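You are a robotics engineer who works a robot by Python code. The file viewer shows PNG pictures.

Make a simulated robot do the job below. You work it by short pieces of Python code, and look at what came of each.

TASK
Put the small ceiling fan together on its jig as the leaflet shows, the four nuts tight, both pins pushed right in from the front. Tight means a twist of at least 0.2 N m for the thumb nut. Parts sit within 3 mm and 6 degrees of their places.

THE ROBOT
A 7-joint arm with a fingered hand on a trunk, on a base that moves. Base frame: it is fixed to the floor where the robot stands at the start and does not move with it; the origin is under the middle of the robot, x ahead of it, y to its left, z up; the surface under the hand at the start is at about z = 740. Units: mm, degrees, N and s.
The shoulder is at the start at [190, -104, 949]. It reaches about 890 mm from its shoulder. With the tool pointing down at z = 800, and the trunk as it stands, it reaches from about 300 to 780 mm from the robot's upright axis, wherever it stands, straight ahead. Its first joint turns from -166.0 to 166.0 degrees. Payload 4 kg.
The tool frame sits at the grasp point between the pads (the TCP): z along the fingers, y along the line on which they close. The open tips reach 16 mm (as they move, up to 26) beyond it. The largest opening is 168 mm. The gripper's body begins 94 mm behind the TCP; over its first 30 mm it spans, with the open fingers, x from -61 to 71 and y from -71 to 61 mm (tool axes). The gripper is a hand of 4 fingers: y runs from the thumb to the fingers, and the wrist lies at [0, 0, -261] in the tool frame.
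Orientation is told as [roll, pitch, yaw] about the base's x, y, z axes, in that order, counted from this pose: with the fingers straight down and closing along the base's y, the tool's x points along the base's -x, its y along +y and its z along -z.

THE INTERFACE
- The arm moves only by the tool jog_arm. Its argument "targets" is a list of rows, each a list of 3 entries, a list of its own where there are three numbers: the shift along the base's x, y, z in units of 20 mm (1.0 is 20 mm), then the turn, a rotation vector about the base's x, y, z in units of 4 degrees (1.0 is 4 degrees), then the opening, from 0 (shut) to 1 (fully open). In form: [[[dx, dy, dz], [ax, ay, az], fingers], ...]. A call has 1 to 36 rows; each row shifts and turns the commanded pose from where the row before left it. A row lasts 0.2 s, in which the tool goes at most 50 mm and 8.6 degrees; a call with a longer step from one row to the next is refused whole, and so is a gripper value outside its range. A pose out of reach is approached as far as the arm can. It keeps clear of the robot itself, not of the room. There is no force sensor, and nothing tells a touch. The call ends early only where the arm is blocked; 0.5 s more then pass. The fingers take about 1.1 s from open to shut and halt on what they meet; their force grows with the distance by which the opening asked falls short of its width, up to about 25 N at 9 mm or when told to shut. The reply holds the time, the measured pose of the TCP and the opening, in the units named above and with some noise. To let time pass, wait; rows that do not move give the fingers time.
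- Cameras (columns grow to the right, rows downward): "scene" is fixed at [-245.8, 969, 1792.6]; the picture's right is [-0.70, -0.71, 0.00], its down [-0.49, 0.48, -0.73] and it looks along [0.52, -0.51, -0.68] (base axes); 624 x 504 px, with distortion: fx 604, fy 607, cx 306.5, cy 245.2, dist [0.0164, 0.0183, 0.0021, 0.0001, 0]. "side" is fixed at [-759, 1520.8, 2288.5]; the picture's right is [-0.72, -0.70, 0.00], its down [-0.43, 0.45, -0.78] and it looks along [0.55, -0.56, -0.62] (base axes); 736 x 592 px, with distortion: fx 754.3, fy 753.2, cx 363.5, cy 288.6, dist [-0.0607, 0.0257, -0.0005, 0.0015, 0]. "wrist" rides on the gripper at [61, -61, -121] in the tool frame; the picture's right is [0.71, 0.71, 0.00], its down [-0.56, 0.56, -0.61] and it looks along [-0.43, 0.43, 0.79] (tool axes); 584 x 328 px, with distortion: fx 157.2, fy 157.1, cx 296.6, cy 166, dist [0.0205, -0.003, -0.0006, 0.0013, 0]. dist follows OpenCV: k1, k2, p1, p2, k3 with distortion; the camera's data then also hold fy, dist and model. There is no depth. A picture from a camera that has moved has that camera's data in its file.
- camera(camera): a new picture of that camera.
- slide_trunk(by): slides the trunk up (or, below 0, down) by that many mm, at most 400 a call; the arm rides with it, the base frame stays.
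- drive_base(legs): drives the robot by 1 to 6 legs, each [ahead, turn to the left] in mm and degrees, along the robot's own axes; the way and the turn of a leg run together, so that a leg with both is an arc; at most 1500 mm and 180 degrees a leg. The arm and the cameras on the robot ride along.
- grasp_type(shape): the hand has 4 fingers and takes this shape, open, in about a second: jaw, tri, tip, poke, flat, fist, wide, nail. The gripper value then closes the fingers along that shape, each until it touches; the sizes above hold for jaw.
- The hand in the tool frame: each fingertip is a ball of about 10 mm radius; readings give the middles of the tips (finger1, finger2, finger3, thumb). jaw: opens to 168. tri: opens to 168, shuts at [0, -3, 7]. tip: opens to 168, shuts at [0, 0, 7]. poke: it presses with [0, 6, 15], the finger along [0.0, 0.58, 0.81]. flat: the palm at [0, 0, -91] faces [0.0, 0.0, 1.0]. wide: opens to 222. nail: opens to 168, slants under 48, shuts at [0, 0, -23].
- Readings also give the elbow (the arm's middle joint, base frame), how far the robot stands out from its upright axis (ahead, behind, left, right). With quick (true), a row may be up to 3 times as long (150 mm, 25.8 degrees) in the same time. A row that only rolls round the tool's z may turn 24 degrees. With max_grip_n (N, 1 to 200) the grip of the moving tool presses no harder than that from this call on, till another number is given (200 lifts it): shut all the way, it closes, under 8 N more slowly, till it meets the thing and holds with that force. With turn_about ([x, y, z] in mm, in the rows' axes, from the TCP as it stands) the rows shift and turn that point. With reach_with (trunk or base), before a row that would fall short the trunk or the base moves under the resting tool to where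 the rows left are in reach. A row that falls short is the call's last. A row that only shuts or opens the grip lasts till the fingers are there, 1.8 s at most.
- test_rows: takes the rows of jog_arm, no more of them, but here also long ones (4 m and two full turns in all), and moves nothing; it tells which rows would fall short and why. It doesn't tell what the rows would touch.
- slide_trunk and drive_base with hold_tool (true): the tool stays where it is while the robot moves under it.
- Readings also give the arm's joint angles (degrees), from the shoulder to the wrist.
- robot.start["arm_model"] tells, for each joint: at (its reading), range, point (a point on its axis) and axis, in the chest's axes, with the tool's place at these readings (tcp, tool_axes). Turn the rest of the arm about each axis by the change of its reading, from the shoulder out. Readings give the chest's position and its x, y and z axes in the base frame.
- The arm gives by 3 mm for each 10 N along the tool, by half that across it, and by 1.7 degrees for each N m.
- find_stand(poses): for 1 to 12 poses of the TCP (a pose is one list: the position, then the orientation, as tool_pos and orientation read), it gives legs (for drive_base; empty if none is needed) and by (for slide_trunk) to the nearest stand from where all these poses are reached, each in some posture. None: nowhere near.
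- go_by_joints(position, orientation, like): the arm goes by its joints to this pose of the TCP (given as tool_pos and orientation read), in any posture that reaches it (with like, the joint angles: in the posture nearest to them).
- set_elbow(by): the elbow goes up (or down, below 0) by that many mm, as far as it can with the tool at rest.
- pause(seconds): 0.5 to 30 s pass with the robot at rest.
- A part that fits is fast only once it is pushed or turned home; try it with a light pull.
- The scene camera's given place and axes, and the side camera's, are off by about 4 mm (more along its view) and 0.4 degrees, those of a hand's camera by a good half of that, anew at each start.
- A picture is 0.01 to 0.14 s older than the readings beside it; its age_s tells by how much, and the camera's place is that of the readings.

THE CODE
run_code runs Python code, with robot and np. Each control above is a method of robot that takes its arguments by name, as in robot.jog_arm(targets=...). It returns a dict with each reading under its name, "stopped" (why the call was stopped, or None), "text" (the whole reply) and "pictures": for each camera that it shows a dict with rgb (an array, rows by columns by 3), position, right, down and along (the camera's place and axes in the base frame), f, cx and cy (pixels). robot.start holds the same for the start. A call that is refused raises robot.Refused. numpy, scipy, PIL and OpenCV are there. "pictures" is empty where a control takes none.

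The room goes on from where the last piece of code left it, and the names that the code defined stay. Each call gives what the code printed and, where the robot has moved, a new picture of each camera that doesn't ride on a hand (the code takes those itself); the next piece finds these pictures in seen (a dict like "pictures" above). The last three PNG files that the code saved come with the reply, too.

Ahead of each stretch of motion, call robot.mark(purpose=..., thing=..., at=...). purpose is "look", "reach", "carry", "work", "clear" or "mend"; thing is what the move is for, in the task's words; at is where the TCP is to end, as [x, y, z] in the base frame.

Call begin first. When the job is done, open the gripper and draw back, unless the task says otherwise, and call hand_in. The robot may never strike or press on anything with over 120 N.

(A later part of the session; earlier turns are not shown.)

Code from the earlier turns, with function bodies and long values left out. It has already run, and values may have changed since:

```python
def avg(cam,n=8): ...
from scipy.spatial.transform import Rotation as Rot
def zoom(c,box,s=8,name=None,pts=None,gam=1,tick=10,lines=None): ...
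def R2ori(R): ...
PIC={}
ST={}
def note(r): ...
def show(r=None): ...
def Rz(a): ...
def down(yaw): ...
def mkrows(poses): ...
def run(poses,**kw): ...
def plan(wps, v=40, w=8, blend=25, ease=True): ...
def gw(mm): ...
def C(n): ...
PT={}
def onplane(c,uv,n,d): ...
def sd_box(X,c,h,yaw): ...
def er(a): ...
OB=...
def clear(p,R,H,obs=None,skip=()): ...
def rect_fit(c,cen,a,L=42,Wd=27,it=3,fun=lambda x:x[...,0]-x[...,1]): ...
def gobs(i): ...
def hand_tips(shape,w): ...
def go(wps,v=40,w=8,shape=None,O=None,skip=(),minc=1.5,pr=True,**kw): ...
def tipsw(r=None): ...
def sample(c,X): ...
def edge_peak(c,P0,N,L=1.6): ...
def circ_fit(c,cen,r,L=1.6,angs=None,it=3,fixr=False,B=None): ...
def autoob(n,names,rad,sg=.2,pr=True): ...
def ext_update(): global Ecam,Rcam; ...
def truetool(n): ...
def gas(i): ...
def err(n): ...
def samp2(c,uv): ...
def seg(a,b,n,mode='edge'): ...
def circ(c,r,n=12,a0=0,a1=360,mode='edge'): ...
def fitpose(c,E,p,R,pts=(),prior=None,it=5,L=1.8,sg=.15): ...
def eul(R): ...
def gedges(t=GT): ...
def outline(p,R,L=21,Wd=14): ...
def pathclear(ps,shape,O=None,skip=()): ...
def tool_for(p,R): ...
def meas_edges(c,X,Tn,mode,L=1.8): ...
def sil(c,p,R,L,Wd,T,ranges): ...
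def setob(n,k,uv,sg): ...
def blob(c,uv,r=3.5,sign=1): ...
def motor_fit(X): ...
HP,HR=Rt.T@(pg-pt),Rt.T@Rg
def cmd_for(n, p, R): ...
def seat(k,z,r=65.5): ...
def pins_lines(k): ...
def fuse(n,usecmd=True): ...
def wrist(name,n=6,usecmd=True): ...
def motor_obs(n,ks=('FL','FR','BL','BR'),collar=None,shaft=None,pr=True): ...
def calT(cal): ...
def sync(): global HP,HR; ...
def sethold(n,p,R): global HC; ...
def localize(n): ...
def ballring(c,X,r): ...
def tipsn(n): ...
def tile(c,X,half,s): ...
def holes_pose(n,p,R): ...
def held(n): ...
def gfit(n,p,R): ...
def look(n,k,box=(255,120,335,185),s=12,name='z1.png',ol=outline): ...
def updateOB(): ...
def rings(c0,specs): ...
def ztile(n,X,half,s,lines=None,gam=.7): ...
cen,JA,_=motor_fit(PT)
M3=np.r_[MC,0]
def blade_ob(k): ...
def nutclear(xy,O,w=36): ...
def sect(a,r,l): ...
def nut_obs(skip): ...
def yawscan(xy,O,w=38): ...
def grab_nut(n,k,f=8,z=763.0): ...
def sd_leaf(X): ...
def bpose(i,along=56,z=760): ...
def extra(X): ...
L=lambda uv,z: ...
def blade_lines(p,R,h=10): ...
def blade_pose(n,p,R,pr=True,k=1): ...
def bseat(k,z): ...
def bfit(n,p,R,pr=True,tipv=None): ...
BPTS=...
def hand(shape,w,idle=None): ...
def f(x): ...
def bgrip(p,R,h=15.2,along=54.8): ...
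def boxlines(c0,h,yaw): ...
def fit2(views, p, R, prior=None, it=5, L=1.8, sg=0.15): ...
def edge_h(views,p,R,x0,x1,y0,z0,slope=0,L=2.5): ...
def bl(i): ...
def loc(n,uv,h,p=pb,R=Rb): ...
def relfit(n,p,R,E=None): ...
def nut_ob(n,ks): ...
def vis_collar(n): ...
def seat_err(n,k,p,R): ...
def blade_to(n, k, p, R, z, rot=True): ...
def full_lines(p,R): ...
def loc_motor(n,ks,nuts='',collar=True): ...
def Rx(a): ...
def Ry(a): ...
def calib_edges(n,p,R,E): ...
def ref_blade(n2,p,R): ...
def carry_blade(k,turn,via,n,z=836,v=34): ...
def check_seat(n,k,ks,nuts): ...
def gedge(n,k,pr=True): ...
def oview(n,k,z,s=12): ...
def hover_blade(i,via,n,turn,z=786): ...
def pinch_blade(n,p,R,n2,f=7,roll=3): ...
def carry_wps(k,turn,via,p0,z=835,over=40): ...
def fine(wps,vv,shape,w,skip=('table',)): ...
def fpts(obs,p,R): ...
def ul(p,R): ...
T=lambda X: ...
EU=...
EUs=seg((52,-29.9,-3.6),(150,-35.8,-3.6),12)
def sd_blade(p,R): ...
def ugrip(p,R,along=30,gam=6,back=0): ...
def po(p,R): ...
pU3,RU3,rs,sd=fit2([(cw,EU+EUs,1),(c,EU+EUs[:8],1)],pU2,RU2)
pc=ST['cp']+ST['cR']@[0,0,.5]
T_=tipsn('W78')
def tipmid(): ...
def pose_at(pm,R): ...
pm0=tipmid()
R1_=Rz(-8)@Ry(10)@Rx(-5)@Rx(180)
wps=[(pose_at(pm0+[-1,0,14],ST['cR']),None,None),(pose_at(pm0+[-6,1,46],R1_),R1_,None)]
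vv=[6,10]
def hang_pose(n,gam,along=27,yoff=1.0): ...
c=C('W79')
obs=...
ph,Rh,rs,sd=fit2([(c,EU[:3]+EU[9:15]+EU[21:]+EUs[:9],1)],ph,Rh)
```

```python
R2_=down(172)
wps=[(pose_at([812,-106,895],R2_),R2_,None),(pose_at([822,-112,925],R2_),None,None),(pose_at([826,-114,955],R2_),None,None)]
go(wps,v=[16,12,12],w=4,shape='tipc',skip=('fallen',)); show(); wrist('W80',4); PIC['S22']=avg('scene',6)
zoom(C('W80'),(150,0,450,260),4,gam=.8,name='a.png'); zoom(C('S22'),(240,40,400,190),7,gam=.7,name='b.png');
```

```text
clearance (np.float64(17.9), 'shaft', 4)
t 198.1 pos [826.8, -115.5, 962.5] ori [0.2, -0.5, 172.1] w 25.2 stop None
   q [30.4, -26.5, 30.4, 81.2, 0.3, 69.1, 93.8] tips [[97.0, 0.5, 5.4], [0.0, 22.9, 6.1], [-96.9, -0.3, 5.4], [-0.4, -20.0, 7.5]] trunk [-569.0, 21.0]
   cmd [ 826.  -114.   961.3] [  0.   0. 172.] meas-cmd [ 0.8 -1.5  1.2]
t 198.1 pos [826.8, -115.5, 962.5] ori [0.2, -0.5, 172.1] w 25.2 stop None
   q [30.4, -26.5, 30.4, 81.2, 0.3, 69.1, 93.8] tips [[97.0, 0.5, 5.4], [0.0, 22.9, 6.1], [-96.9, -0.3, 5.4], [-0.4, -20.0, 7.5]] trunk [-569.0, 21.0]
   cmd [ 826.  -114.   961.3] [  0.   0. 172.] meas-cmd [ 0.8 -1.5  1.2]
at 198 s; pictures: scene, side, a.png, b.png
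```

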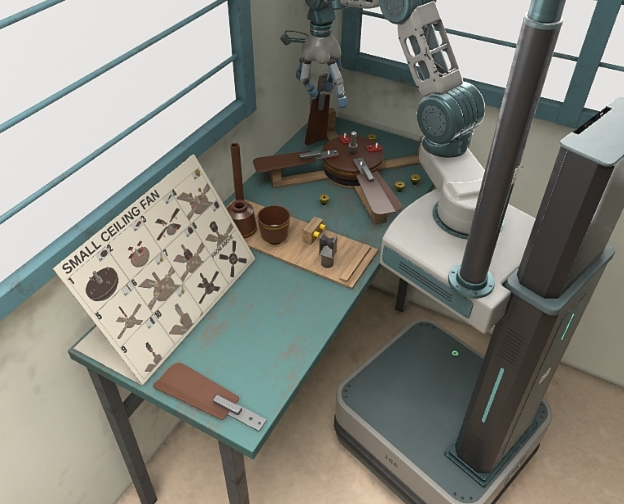

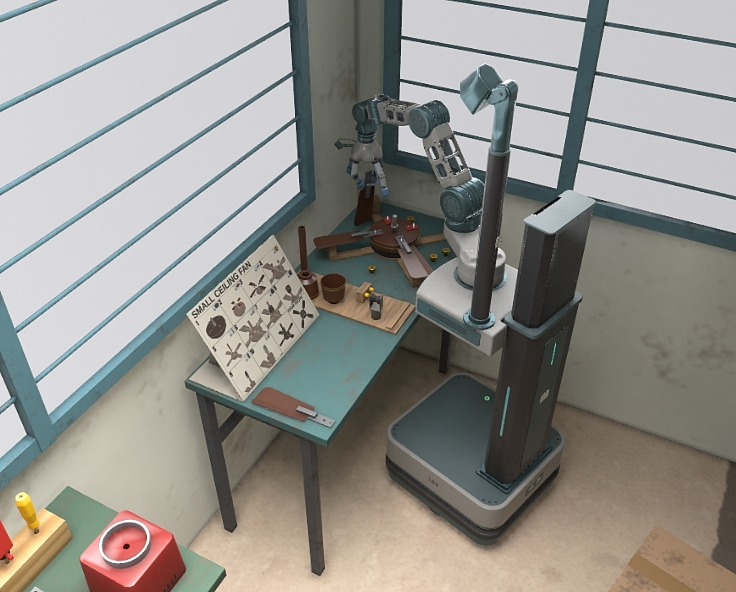

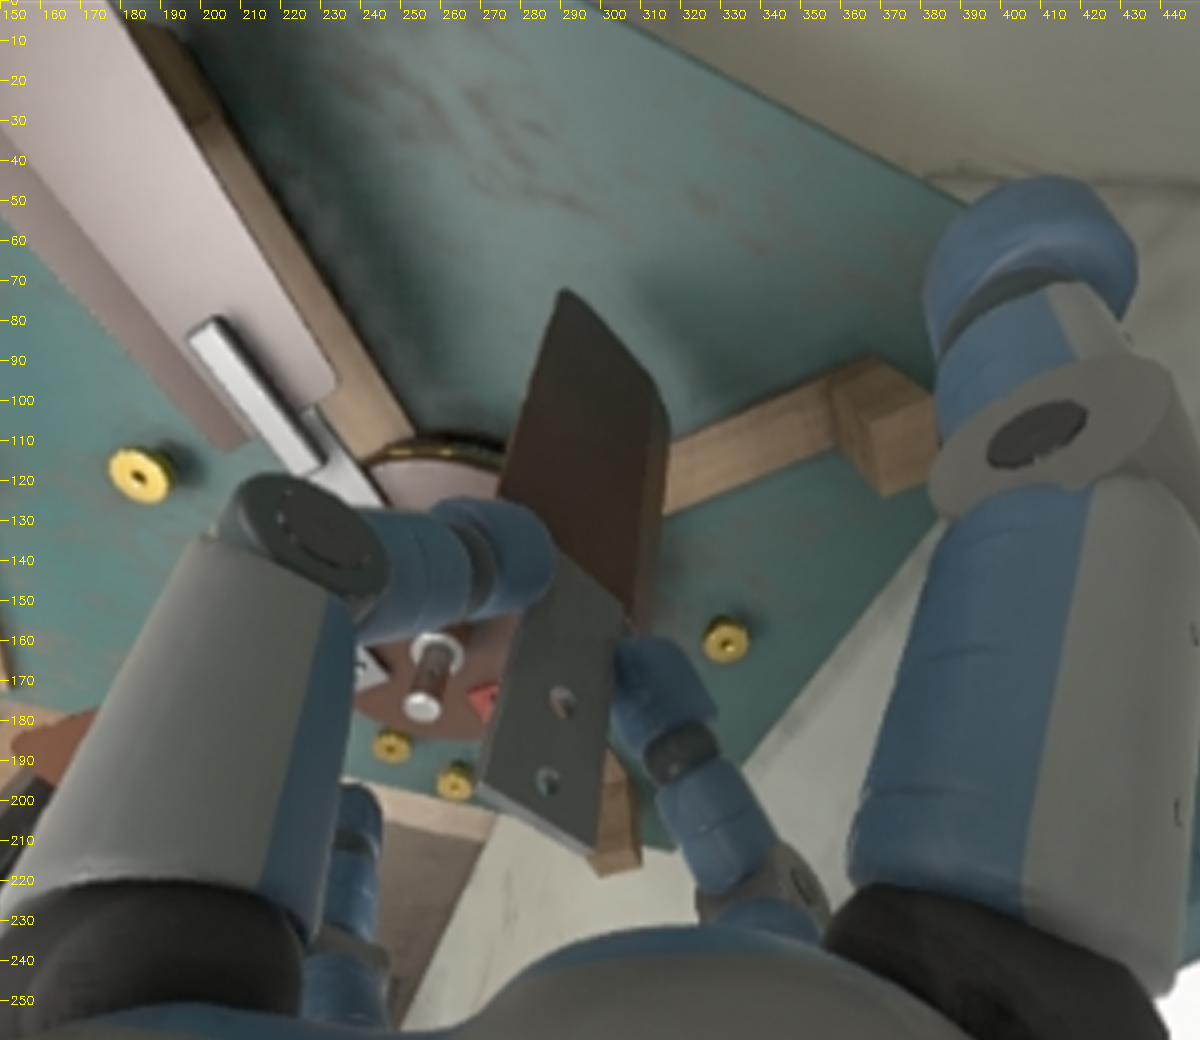

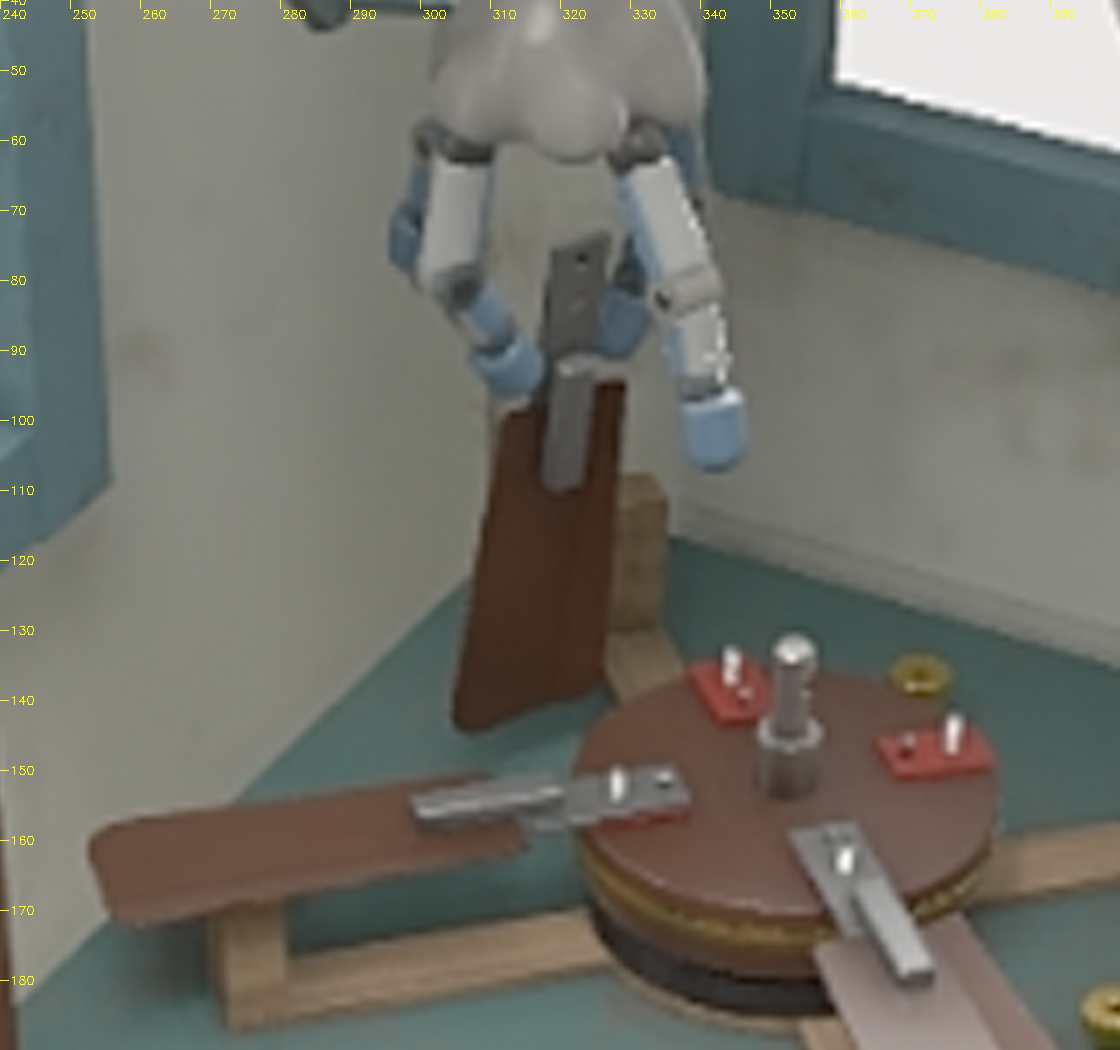

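```python
c=C('W80'); cs=C('S22'); ph,Rh=hang_pose('W80',80)
obs=[(c,(-20,0,-3.6),(286.8,195.3),.4),(c,(0,0,-3.6),(290.6,175.5),.4),(c,(-27.6,-13.75,-3.6),(269.3,196),.6),(c,(-27.6,13.75,-3.6),(299,212),.6),(c,(209,-36,-3.6),(291,72),1),(c,(211.8,16,-3.6),(313,94),1),(cs,(-20,0,0),(323,76.7),.5),(cs,(84.5,0,10),(320.3,109.7),.7),(cs,(209,-36,0),(305.8,144),1)]
ph,Rh,rs=fpts(obs,ph,Rh); pt,Rt=truetool('W80'); print(rs,'rel',Rot.from_matrix(Rt.T@Rh).as_euler('yxz',degrees=True),'tips in blade',((tipsn('W80')-ph)@Rh)[[1,3]],'tip',ph+Rh@[211.8,0,0])
print([ (Rz(JA+135).T@(PT['postFL%d'%i]-M3)).round(1) for i in (1,2,3,4)])
a_=JA+225; Pc=M3+229*er(a_); dU=a_-11.1; u_=er(dU); E_=Pc+14*u_+[0,0,814.7]
def arc(phi,L=130):
    f=np.radians(phi); d=-np.cos(f)*u_+np.sin(f)*np.array([0,0,1.]); n=np.sin(f)*u_+np.cos(f)*np.array([0,0,1.])
    return E_+L*d+1.8*n
RF_=down(dU); print(RF_@[1,0,0],-u_)
def Tw(x,y,z): return M3+Rz(JA)@np.array([x,y,0.])+[0,0,z]
wA=[(pose_at(Tw(95,-115,962),RF_),14,None),(pose_at(Tw(10,-190,965),RF_),18,None),(pose_at(Tw(-110,-262,962),RF_),20,None),(pose_at(E_+42*u_+[0,0,138],RF_),RF_,None)]
# hanging blade as obstacle test
ST['obj']=BPTS; HP0,HR0=HP,HR; HP=Rt.T@(ph-pt); HR=Rt.T@Rh
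print(fine(wA,[26]*4,'tipc',26,skip=('fallen',)))
wB=[(pose_at(arc(f),RF_),None,None) for f in (98,90,80,70,60,50,40,30,20,12,4.5)]
ST['obj']=None; print(fine(wA+wB,[26]*4+[14]*11,'tipc',26,skip=('fallen',)))
P=plan(wA+wB,v=[26]*4+[14]*11); print(len(P),robot.test_rows(targets=mkrows(P[:36]))['text'][:300]); print(wB[-1][0],clear(wB[-1][0],RF_,hand('tip',40),skip=('fallen',))[:4])
```

```text
[-0.1  0.4 -0.3  0.   0.  -0.7  0.7  0.5  0.3 -0.1  0.2 -0.2 -1.2  0.7  0.8  0.4 -0.4  2. ] rel [-80.94  -0.69  -3.42] tips in blade [[ 26.41  22.3   -2.  ]
 [ 27.62 -20.56  -3.99]] tip [ 850.02 -119.    771.58]
[array([214.9, -18.5, 814.6]), array([214.7,  17.5, 814.5]), array([239.1,  16.9, 814.5]), array([239.9, -18.1, 814.5])]
[0.64 0.77 0.  ] [ 0.64  0.77 -0.  ]
{'table': 27.4, 'arm3': 24.7, 'post3': 22.4, 'wallR': 25.4, 'post2': -3.4}
{'wallB': 52.1, 'wallR': 25.4, 'post2': 4.9, 'stud2': 99, 'shaft': 30.0}
36 every row is in reach
fingertips at the last pose, as now bent (base frame): [[726.0, -160.0, 827.0], [682.0, -250.0, 827.0], [602.0, -310.0, 829.0], [649.0, -222.0, 826.0]]
[ 663.68 -234.07  832.99] [(np.float64(17.8), 'motor'), (np.float64(19.2), 'stud3'), (np.float64(20.7), 'post2'), (np.float64(24.9), 'collar')]
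at 198 s; pictures: scene, side
```

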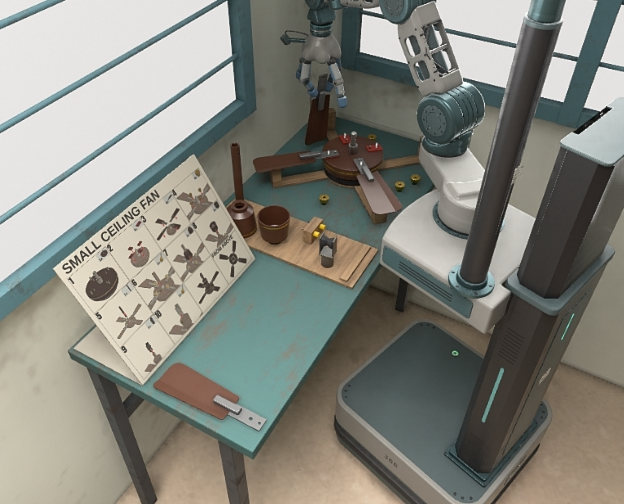

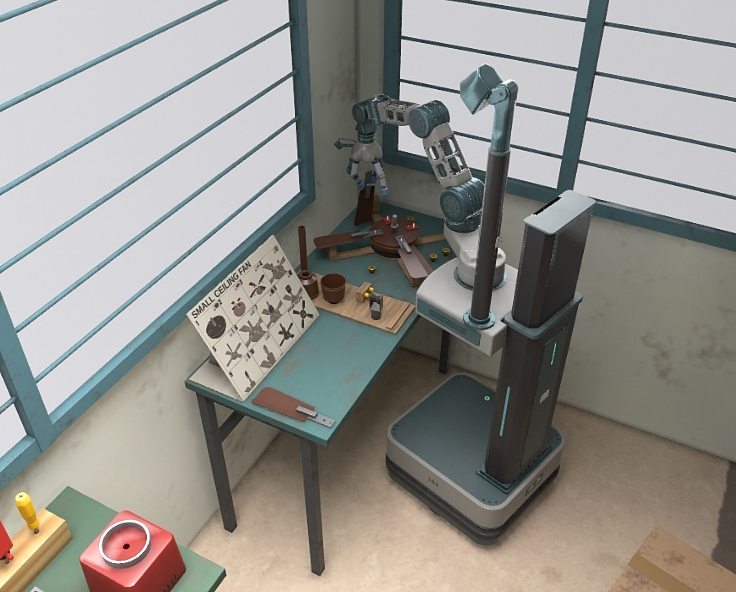

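```python
ST['obj']=BPTS
wA=[(pose_at(Tw(90,-112,975),RF_),14,None),(pose_at(Tw(-10,-160,1005),RF_),20,None),(pose_at(Tw(-130,-175,1018),RF_),20,None),(pose_at(E_+36*u_+[0,0,198],RF_),RF_,None),(pose_at(E_+40*u_+[0,0,140],RF_),None,None)]
vv=[26,30,30,24,18]; print(fine(wA,vv,'tipc',26,skip=('fallen',)))
del OB['fallen']
go(wA,v=vv,shape='tipc',minc=4); show(); wrist('W81',4); PIC['S23']=avg('scene',6)
ph,Rh=held('W81')
zoom(C('W81'),(200,30,400,240),5,gam=.8,lines=ul(ph,Rh),name='a.png');
```

```text
{'table': 27.8, 'arm3': 27.9, 'post3': 28.0, 'motor': 24.2, 'post2': 7.6}
clearance (np.float64(7.6), 'post2', 46)
t 202.4 pos [558.1, -361.4, 973.3] ori [0.7, -4.8, -129.3] w 25.2 stop None
   q [72.0, -39.6, 7.0, 112.6, 9.2, 60.2, -0.8] tips [[97.0, 0.5, 5.4], [0.0, 22.9, 6.1], [-104.1, 0.6, 0.5], [-0.4, -20.0, 7.5]] trunk [-569.0, 21.0]
   cmd [ 556.03 -364.94  961.  ] [   0.      0.   -129.44] meas-cmd [ 2.07  3.54 12.3 ]
t 202.4 pos [558.1, -361.4, 973.3] ori [0.7, -4.8, -129.3] w 25.2 stop None
   q [72.0, -39.6, 7.0, 112.6, 9.2, 60.2, -0.8] tips [[97.0, 0.5, 5.4], [0.0, 22.9, 6.1], [-104.1, 0.6, 0.5], [-0.4, -20.0, 7.5]] trunk [-569.0, 21.0]
   cmd [ 556.03 -364.94  961.  ] [   0.      0.   -129.44] meas-cmd [ 2.07  3.54 12.3 ]
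at 202 s; pictures: scene, side, a.png
```

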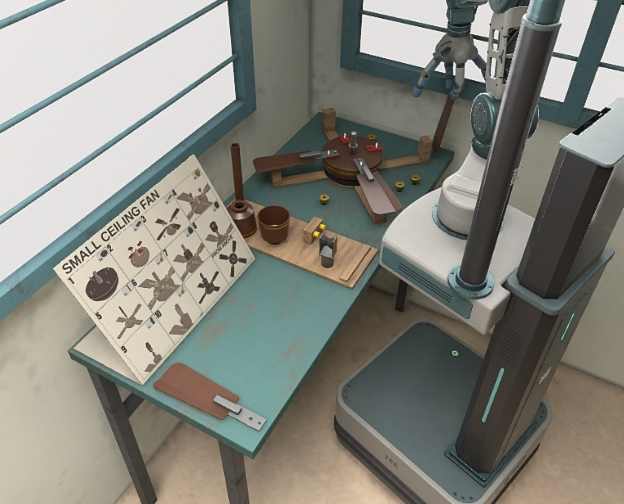

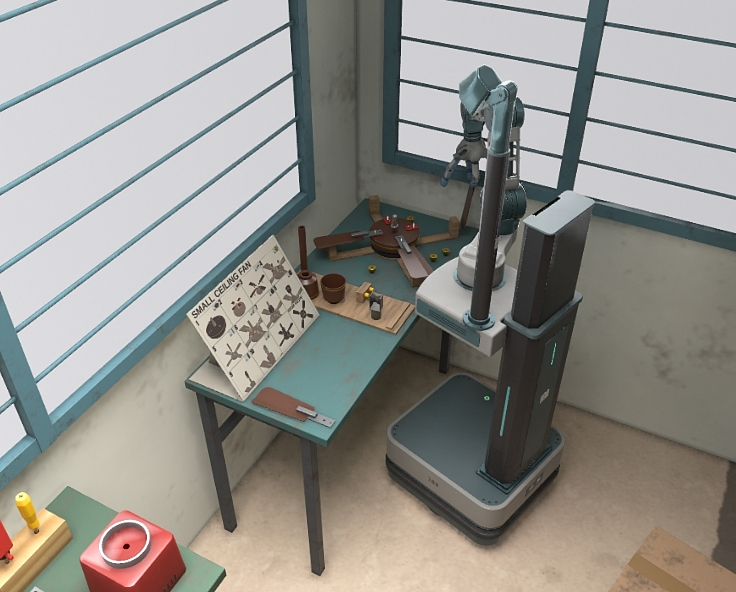

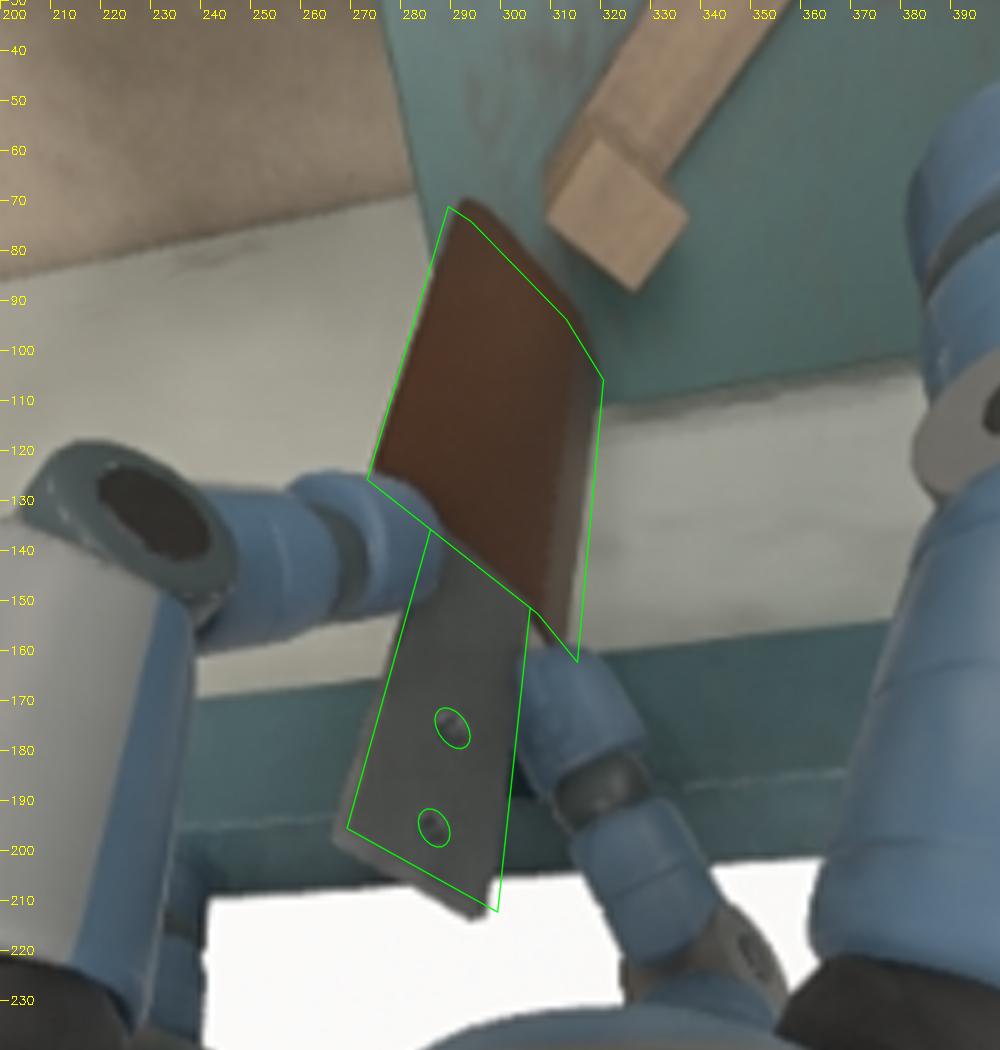

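```python
cp=ST['cp'].copy()
run([(cp+[0,0,14],RF_,0.),(cp+[0,0,25]-3*u_,RF_,0.),(cp+[0,0,27]-14*u_,RF_,0.),(cp+[0,0,24]-26*u_,RF_,0.),(cp+[0,0,12]-34*u_,RF_,0.)]); show()
c=C('W81')
for d in (255,262,290): print(d,[T(onplane(c,uv,er(JA-90),er(JA-90)@M3+d)) for uv in [(245,169.5),(370,155),(245,195),(370,184.5),(370,201.5)]])
wrist('W82',4); ph,Rh=hang_pose('W82',90)
zoom(C('W82'),(200,30,400,240),5,gam=.8,lines=ul(ph,Rh),name='a.png');
```

```text
t 204.0 pos [577.5, -338.9, 977.6] ori [0.1, -1.6, -129.9] w 25.2 stop None
   q [69.7, -38.0, 6.2, 112.1, 3.2, 61.8, 5.5] tips [[97.0, 0.5, 5.4], [0.0, 22.9, 6.1], [-106.9, -0.2, -0.3], [-0.4, -20.0, 7.5]] trunk [-569.0, 21.0]
   cmd [ 577.63 -338.68  973.  ] [   0.      0.   -129.44] meas-cmd [-0.13 -0.22  4.6 ]
255 [array([-301.5, -255. ,  903.2]), array([-109.8, -255. ,  902.3]), array([-285. , -255. ,  956.1]), array([-124.9, -255. ,  956.1]), array([-131.6, -255. ,  979.7])]
262 [array([-307.1, -262. ,  895. ]), array([-106.7, -262. ,  894. ]), array([-289.8, -262. ,  950.3]), array([-122.5, -262. ,  950.3]), array([-129.5, -262. ,  974.9])]
290 [array([-329.4, -290. ,  862.2]), array([ -94.3, -290. ,  861. ]), array([-309.1, -290. ,  927. ]), array([-112.9, -290. ,  927. ]), array([-121.1, -290. ,  955.9])]
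at 204 s; pictures: scene, side, a.png
```

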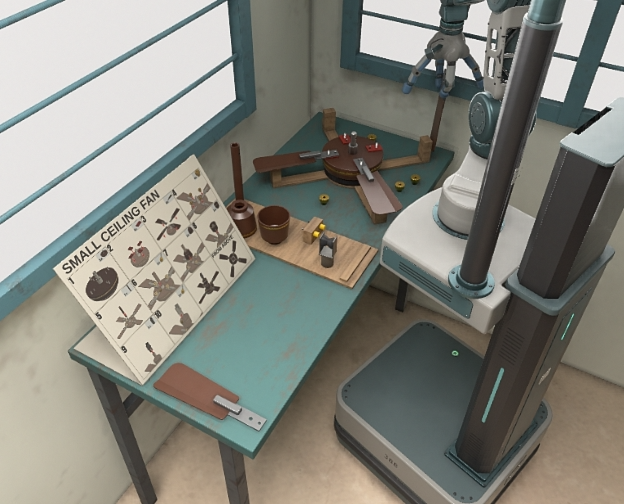

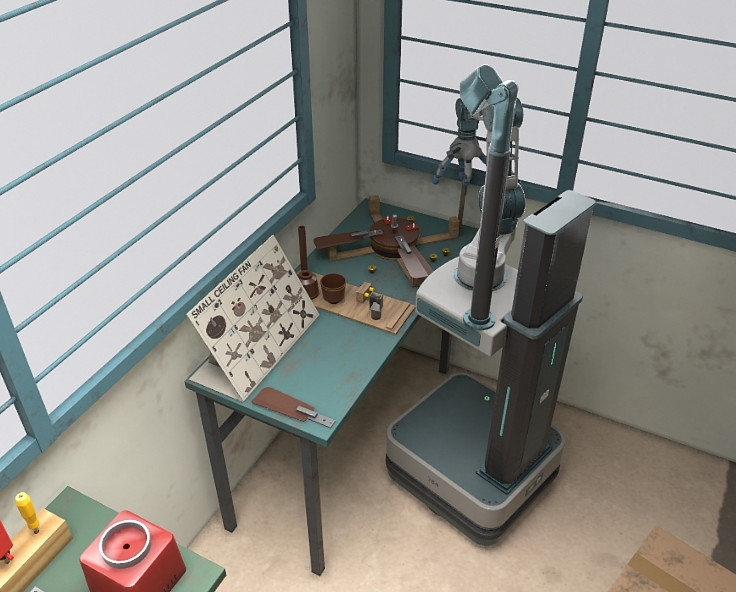

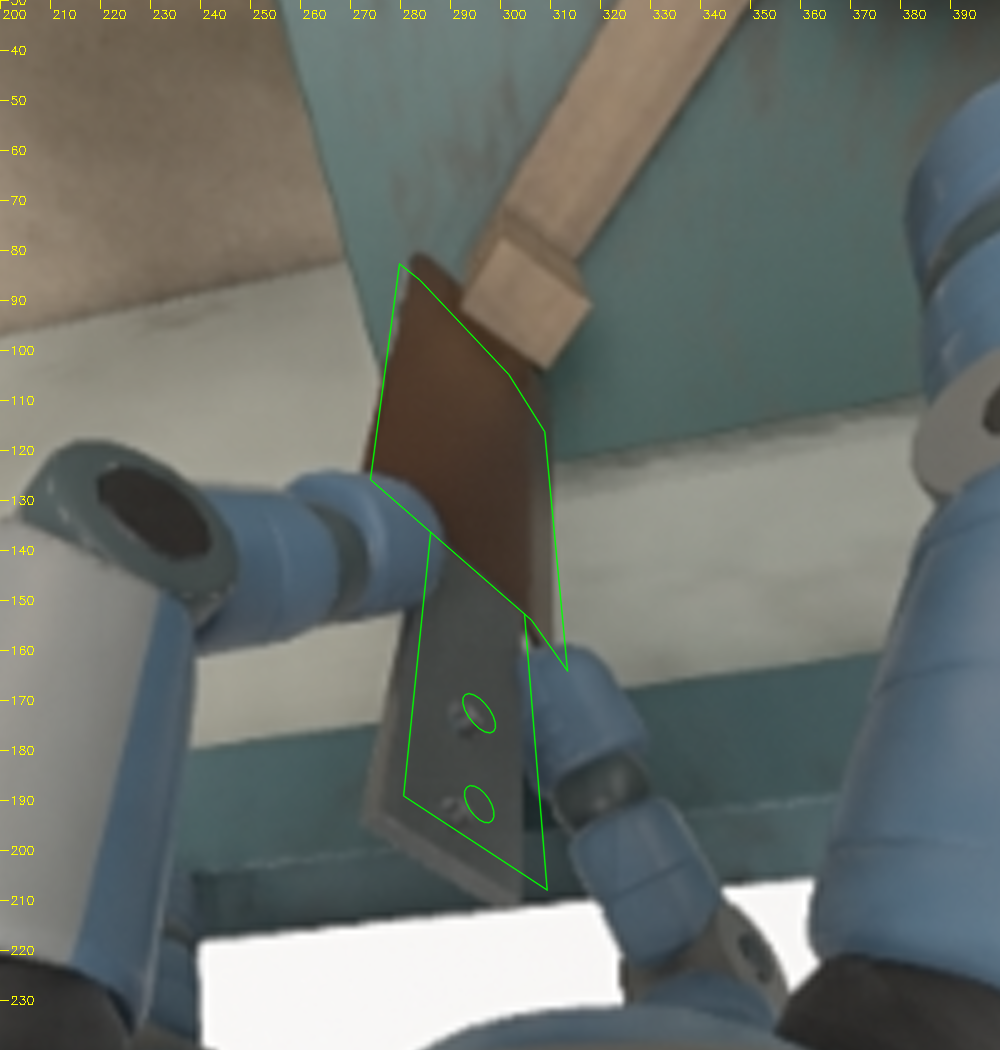

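```python
nR=er(JA-90)
PIC['S24']=avg('scene',6); zoom(C('S24'),(335,20,480,140),8,gam=.7,name='a.png')
for d in (225,235,245,255,265):
    print(d,'W81',[T(onplane(C('W81'),uv,nR,nR@M3+d))[2] for uv in [(370,155),(370,184.5)]],'W82',[T(onplane(C('W82'),uv,nR,nR@M3+d))[2] for uv in [(370,161),(370,189.5)]],'S',[T(onplane(C('S22'),uv,nR,nR@M3+d))[2] for uv in [(395,80.3),(360,70.5),(360,57.3)]])
print('finger3',T(tipsn('W81')[2]),T(tipsn('W82')[2]))
```

```text
225 W81 [np.float64(937.6), np.float64(981.0)] W82 [np.float64(936.1), np.float64(981.0)] S [np.float64(934.6), np.float64(937.0), np.float64(978.3)]
235 W81 [np.float64(925.8), np.float64(972.7)] W82 [np.float64(924.5), np.float64(972.7)] S [np.float64(929.0), np.float64(931.5), np.float64(973.0)]
245 W81 [np.float64(914.0), np.float64(964.4)] W82 [np.float64(912.9), np.float64(964.4)] S [np.float64(923.4), np.float64(925.9), np.float64(967.7)]
255 W81 [np.float64(902.3), np.float64(956.1)] W82 [np.float64(901.2), np.float64(956.1)] S [np.float64(917.9), np.float64(920.4), np.float64(962.4)]
265 W81 [np.float64(890.5), np.float64(947.8)] W82 [np.float64(889.6), np.float64(947.8)] S [np.float64(912.3), np.float64(914.8), np.float64(957.2)]
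finger3 [-288.9 -247.5  980.9] [-267.6 -232.5  980.4]
at 204 s; pictures: a.png
```

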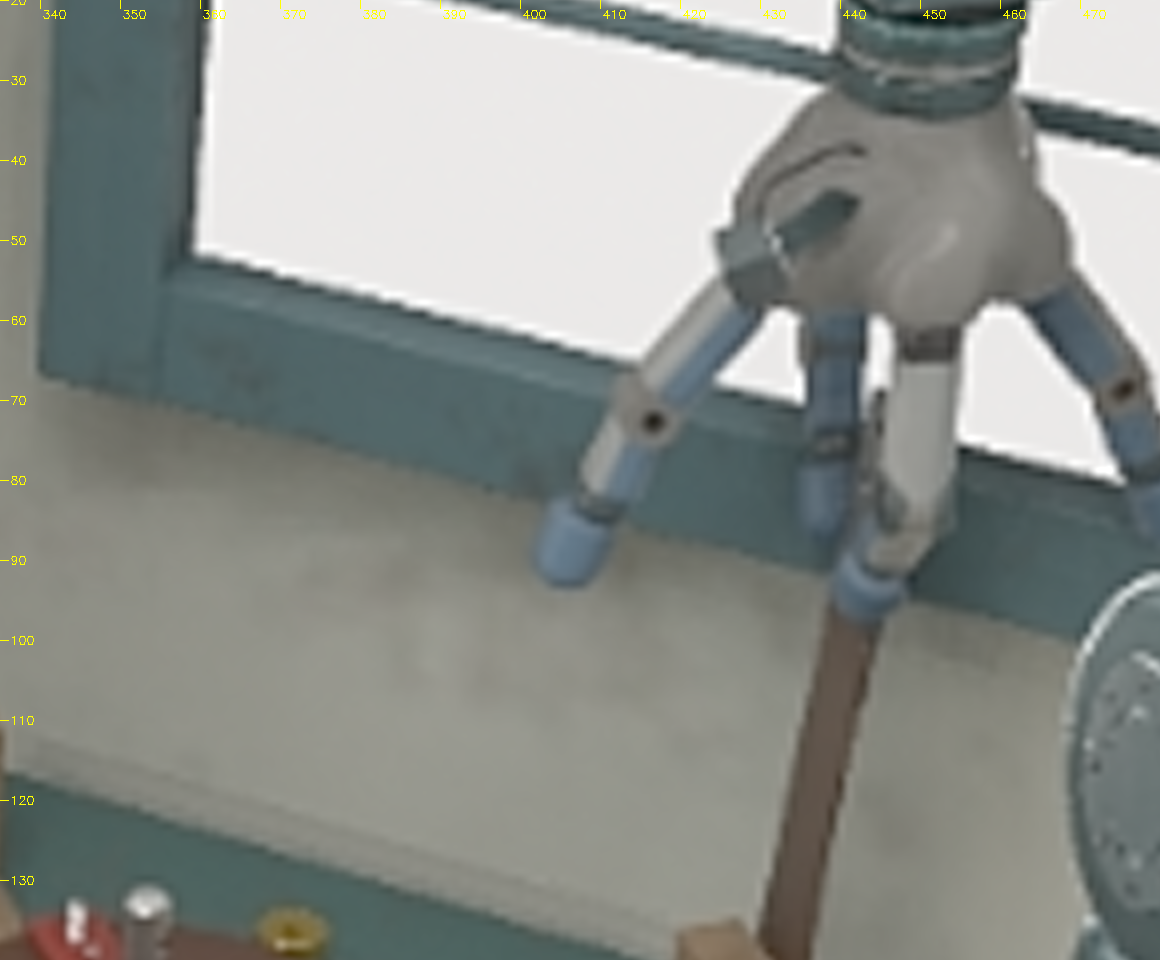

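```python
OB['wallR']=lambda X:247-(X-M3)@nR
OB['sillR']=lambda X:sd_box(X,Tw(-400,-262,950),np.array([560,30,25]),JA)
ST['obj']=None
def sh(s,h): return pose_at(E_+s*u_+[0,0,h],RF_)
wB=[(sh(-6,160),None,None),(sh(-28,156),None,None)]+[(pose_at(arc(f,L),RF_),None,None) for f,L in ((70,150),(60,141),(50,135),(40,131),(30,130),(20,130),(12,130),(7,130))]
vv=[10]+[17]*7+[13,8]; print(fine(wB,vv,'tipc',26))
go(wB,v=vv,shape='tipc',minc=-12); show(); wrist('W83',4); PIC['S25']=avg('scene',6)
ph,Rh=hang_pose('W83',173)
zoom(C('W83'),(200,0,460,240),4,gam=.8,lines=blade_lines(ph,Rh),name='a.png'); zoom(C('S25'),(340,70,480,190),8,gam=.7,name='b.png');
```

```text
{'sillR': -4.0, 'shaft': 29.9, 'post2': 10.0}
clearance (np.float64(-3.7), 'sillR', 0)
t 207.7 pos [661.4, -234.8, 837.2] ori [0.0, -0.2, -129.7] w 25.1 stop None
   q [56.2, -39.5, 24.7, 119.0, 0.2, 36.3, 23.0] tips [[97.0, 0.5, 5.4], [1.3, 21.9, 6.6], [-97.7, -1.0, 4.1], [-0.4, -20.0, 7.5]] trunk [-569.0, 21.0]
   cmd [ 663.27 -234.57  838.63] [   0.      0.   -129.44] meas-cmd [-1.87 -0.23 -1.43]
t 207.7 pos [661.4, -234.8, 837.2] ori [0.0, -0.2, -129.7] w 25.1 stop None
   q [56.2, -39.5, 24.7, 119.0, 0.2, 36.3, 23.0] tips [[97.0, 0.5, 5.4], [1.3, 21.9, 6.6], [-97.7, -1.0, 4.1], [-0.4, -20.0, 7.5]] trunk [-569.0, 21.0]
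   cmd [ 663.27 -234.57  838.63] [   0.      0.   -129.44] meas-cmd [-1.87 -0.23 -1.43]
at 208 s; pictures: scene, side, a.png, b.png
```

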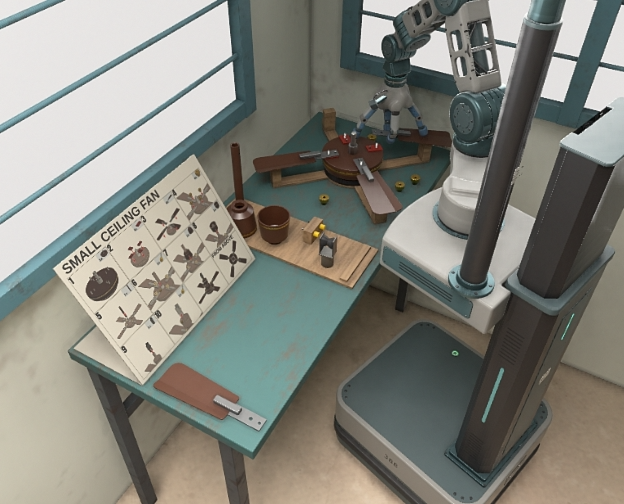

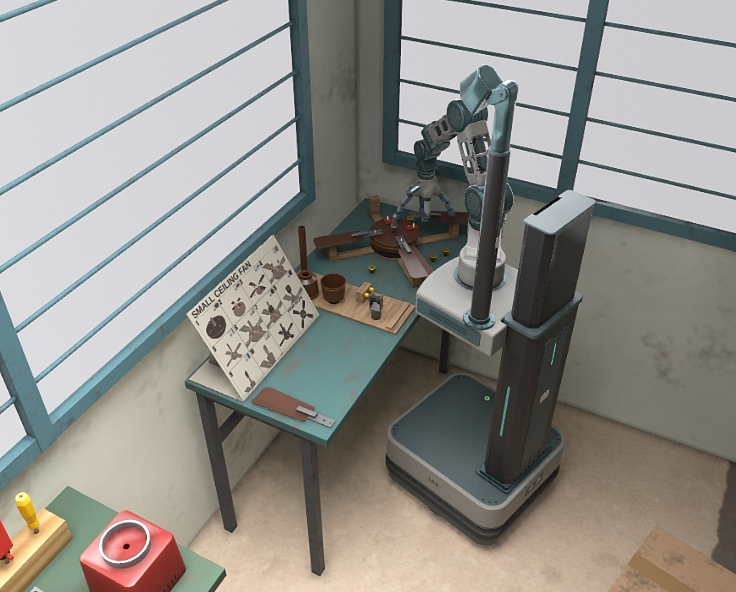

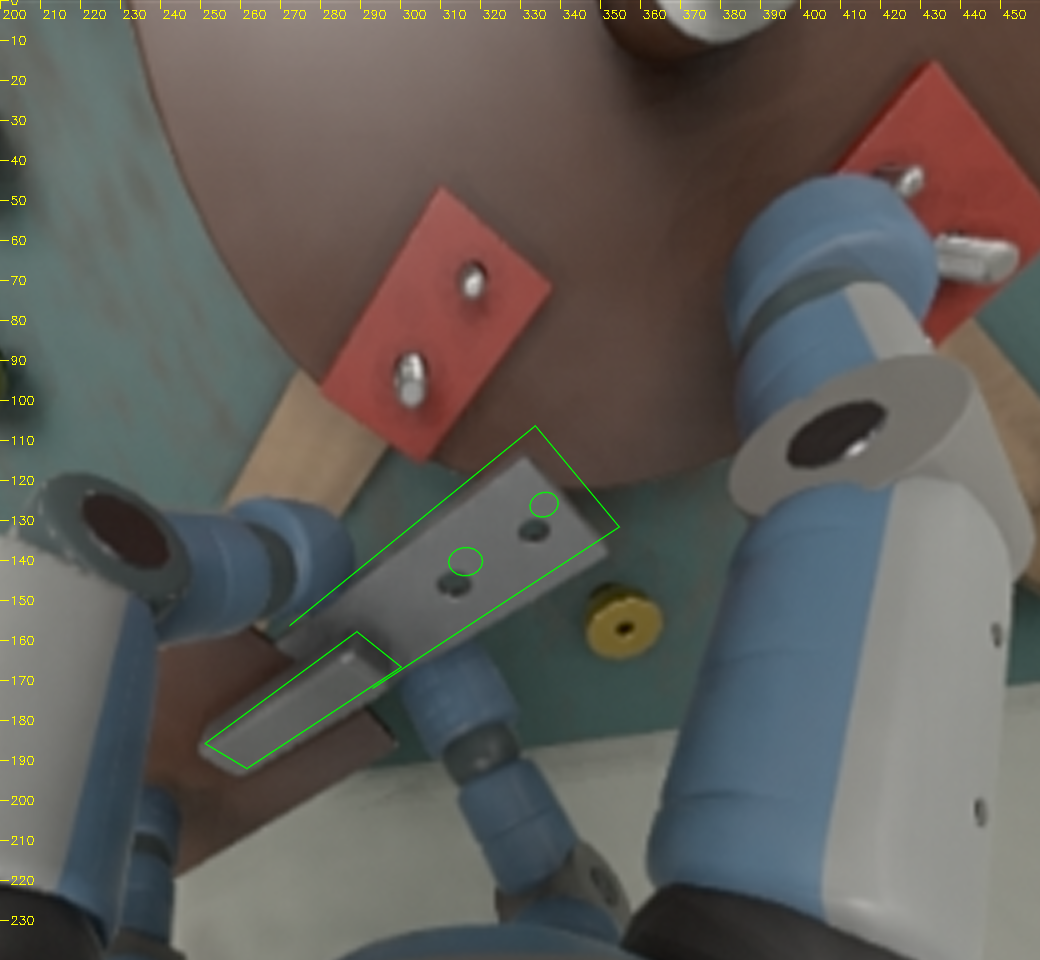

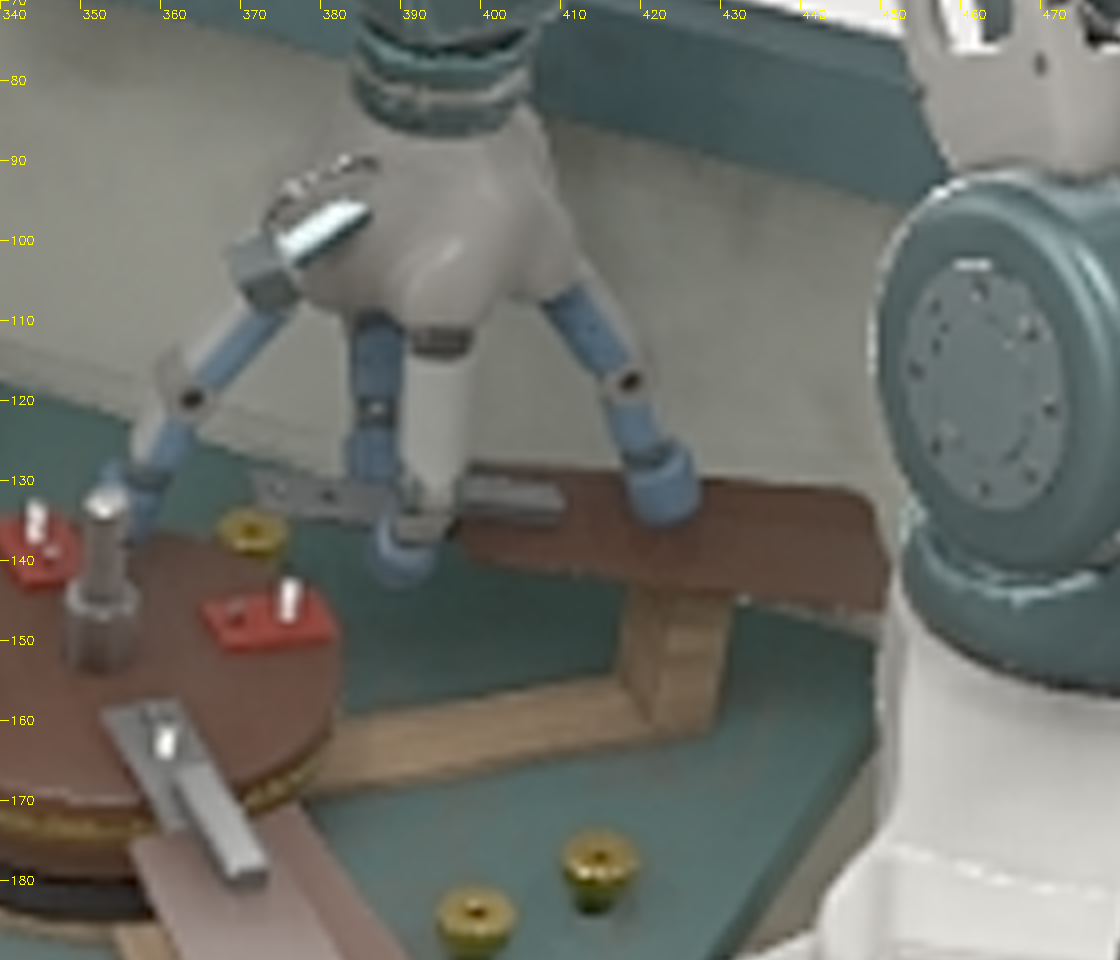

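```python
n='W83'; motor_obs(n,ks=('FR','BR')); nut_ob(n,'D'); localize(n)
c=C(n); cs=C('S25')
obs=[(c,(-20,0,0),(333.5,132.7),.3),(c,(0,0,0),(313.6,146),.3),(c,(-27.6,-13.75,0),(331,114),.5),(c,(-27.6,13.75,0),(352.3,137.7),.5),(c,(84.5,-7,10),(249.3,186.8),.8),(c,(84.5,7,10),(260.5,194),.8),(cs,(0,0,0),(381,132),.5),(cs,(84.5,0,10),(410,131.7),.8)]
ph,Rh,rs=fpts(obs,ph,Rh); print(rs,eul(Rh),'tips in blade',((tipsn(n)-ph)@Rh))
Q=lambda X:(Rz(a_).T@(X-M3)).round(1)
for X in [(-27.6,-13.75,-3.6),(-27.6,13.75,-3.6),(0,0,0),(27,0,0),(157,0,-3.6)]: print(X,Q(ph+Rh@np.array(X,float)))
print('idle',Q(tipsn(n)[0]))
zoom(c,(200,60,420,240),5,gam=.8,lines=full_lines(ph,Rh),name='a.png'); zoom(cs,(340,100,480,190),8,gam=.7,lines=full_lines(ph,Rh),name='b.png');
```

```text
W83 [('FR', array([ 0.39, -1.58])), ('BR', array([ 1.04, -2.47]))]
  nut D [-0.46  1.32] 13.52 0.23
W83 dp [-0.04 -1.07  0.04  0.02  0.01  0.02] res [-0.1 -0.2  0.   0.3  0.3  0.1] err [-0.82 -1.44 -0.66]
[ 0.2 -0.4 -0.1 -0.2 -0.3  0.3  0.2  0.7  0.3  1.6 -0.4 -0.4 -0.   0.3 -0.3  0.8] [  -3.01   10.14 -129.54] tips in blade [[-70.76   1.36 -22.82]
 [ 23.65  21.7   -5.78]
 [120.56  -2.42  13.14]
 [ 25.4  -20.11  -8.58]]
(-27.6, -13.75, -3.6) [ 65.4  18.8 844.4]
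(-27.6, 13.75, -3.6) [ 70.5  45.8 843. ]
(0, 0, 0) [ 95.2  27.1 842.3]
(27, 0, 0) [121.3  22.  837.6]
(157, 0, -3.6) [246.2  -3.  811.2]
idle [ 23.   41.6 832.3]
at 208 s; pictures: a.png, b.png
```

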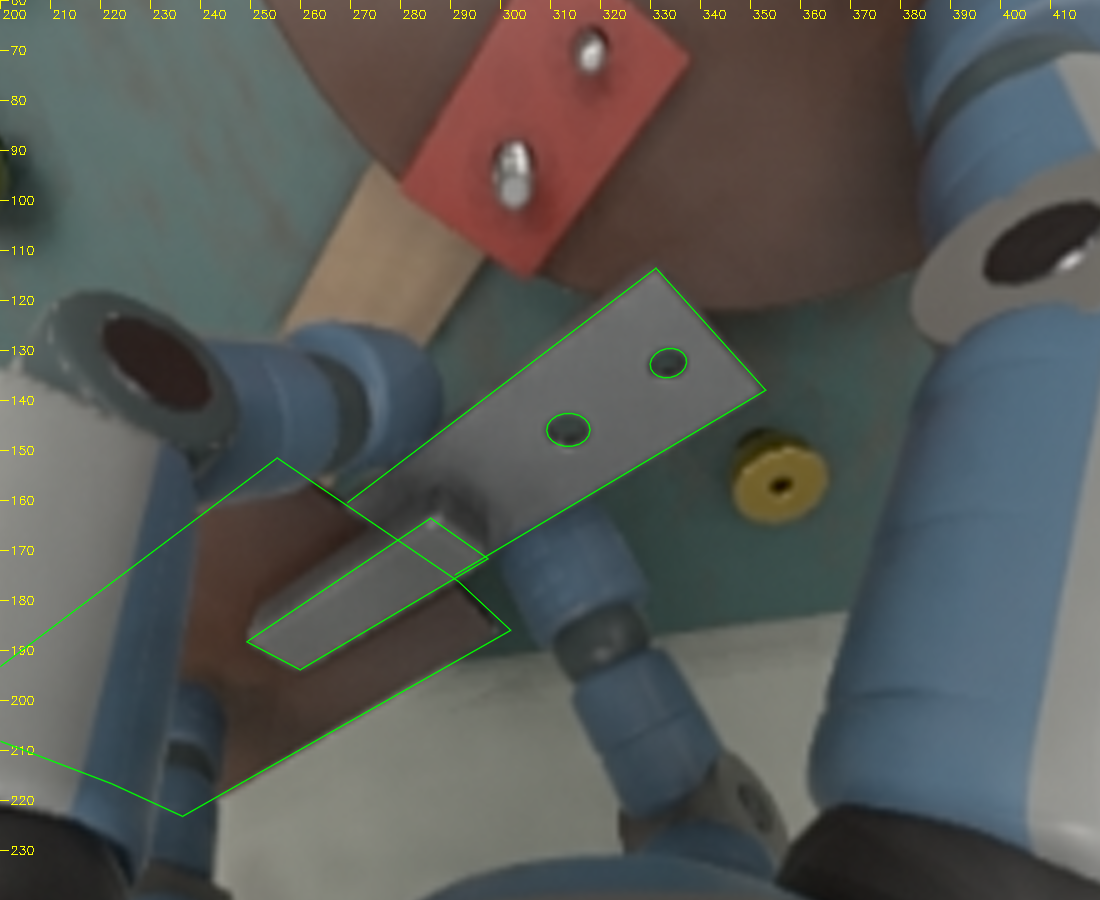

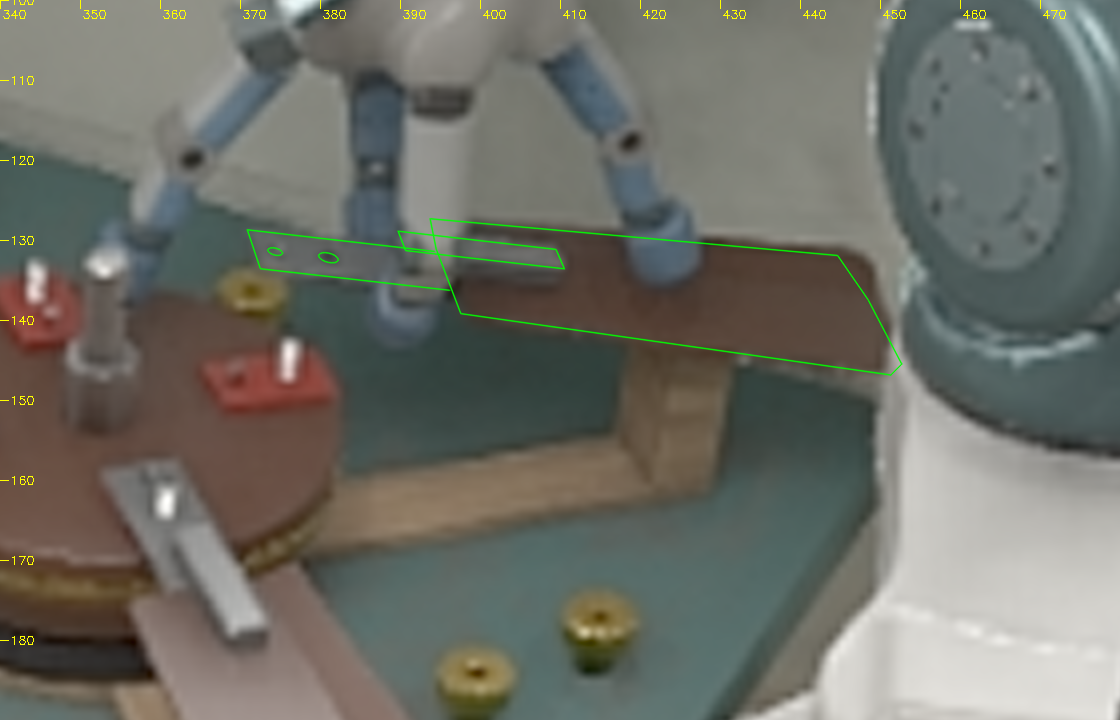

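```python
pc=ST['cp']-8*u_+[0,0,-6.5]
go([(pc,None,None)],v=4,pr=False); show()
run([(pc,ST['cR'],gw(42))]); ST['held']=None; show()
wrist('W84'); PIC['S26']=avg('scene',6)
zoom(C('W84'),(200,30,460,240),4,gam=.8,name='a.png'); zoom(C('S26'),(340,100,480,190),8,gam=.7,name='b.png');
```

```text
t 209.0 pos [666.4, -228.1, 830.6] ori [0.0, -0.3, -129.7] w 25.1 stop None
   q [55.0, -39.6, 26.2, 118.5, 0.4, 35.4, 24.0] tips [[97.0, 0.5, 5.4], [1.3, 21.9, 6.6], [-99.1, 0.1, 4.4], [-0.4, -20.0, 7.5]] trunk [-569.0, 21.0]
   cmd [ 668.36 -228.4   832.13] [   0.      0.   -129.44] meas-cmd [-1.96  0.3  -1.53]
t 210.4 pos [666.4, -228.1, 830.6] ori [0.0, -0.3, -129.7] w 41.5 stop None
   q [55.0, -39.6, 26.2, 118.5, 0.4, 35.4, 24.0] tips [[122.7, -0.2, -12.4], [-0.3, 29.7, 7.1], [-122.7, 0.2, -12.1], [0.1, -30.3, 7.3]] trunk [-569.0, 21.0]
   cmd [ 668.36 -228.4   832.13] [   0.      0.   -129.44] meas-cmd [-1.96  0.3  -1.53]
at 210 s; pictures: scene, side, a.png, b.png
```

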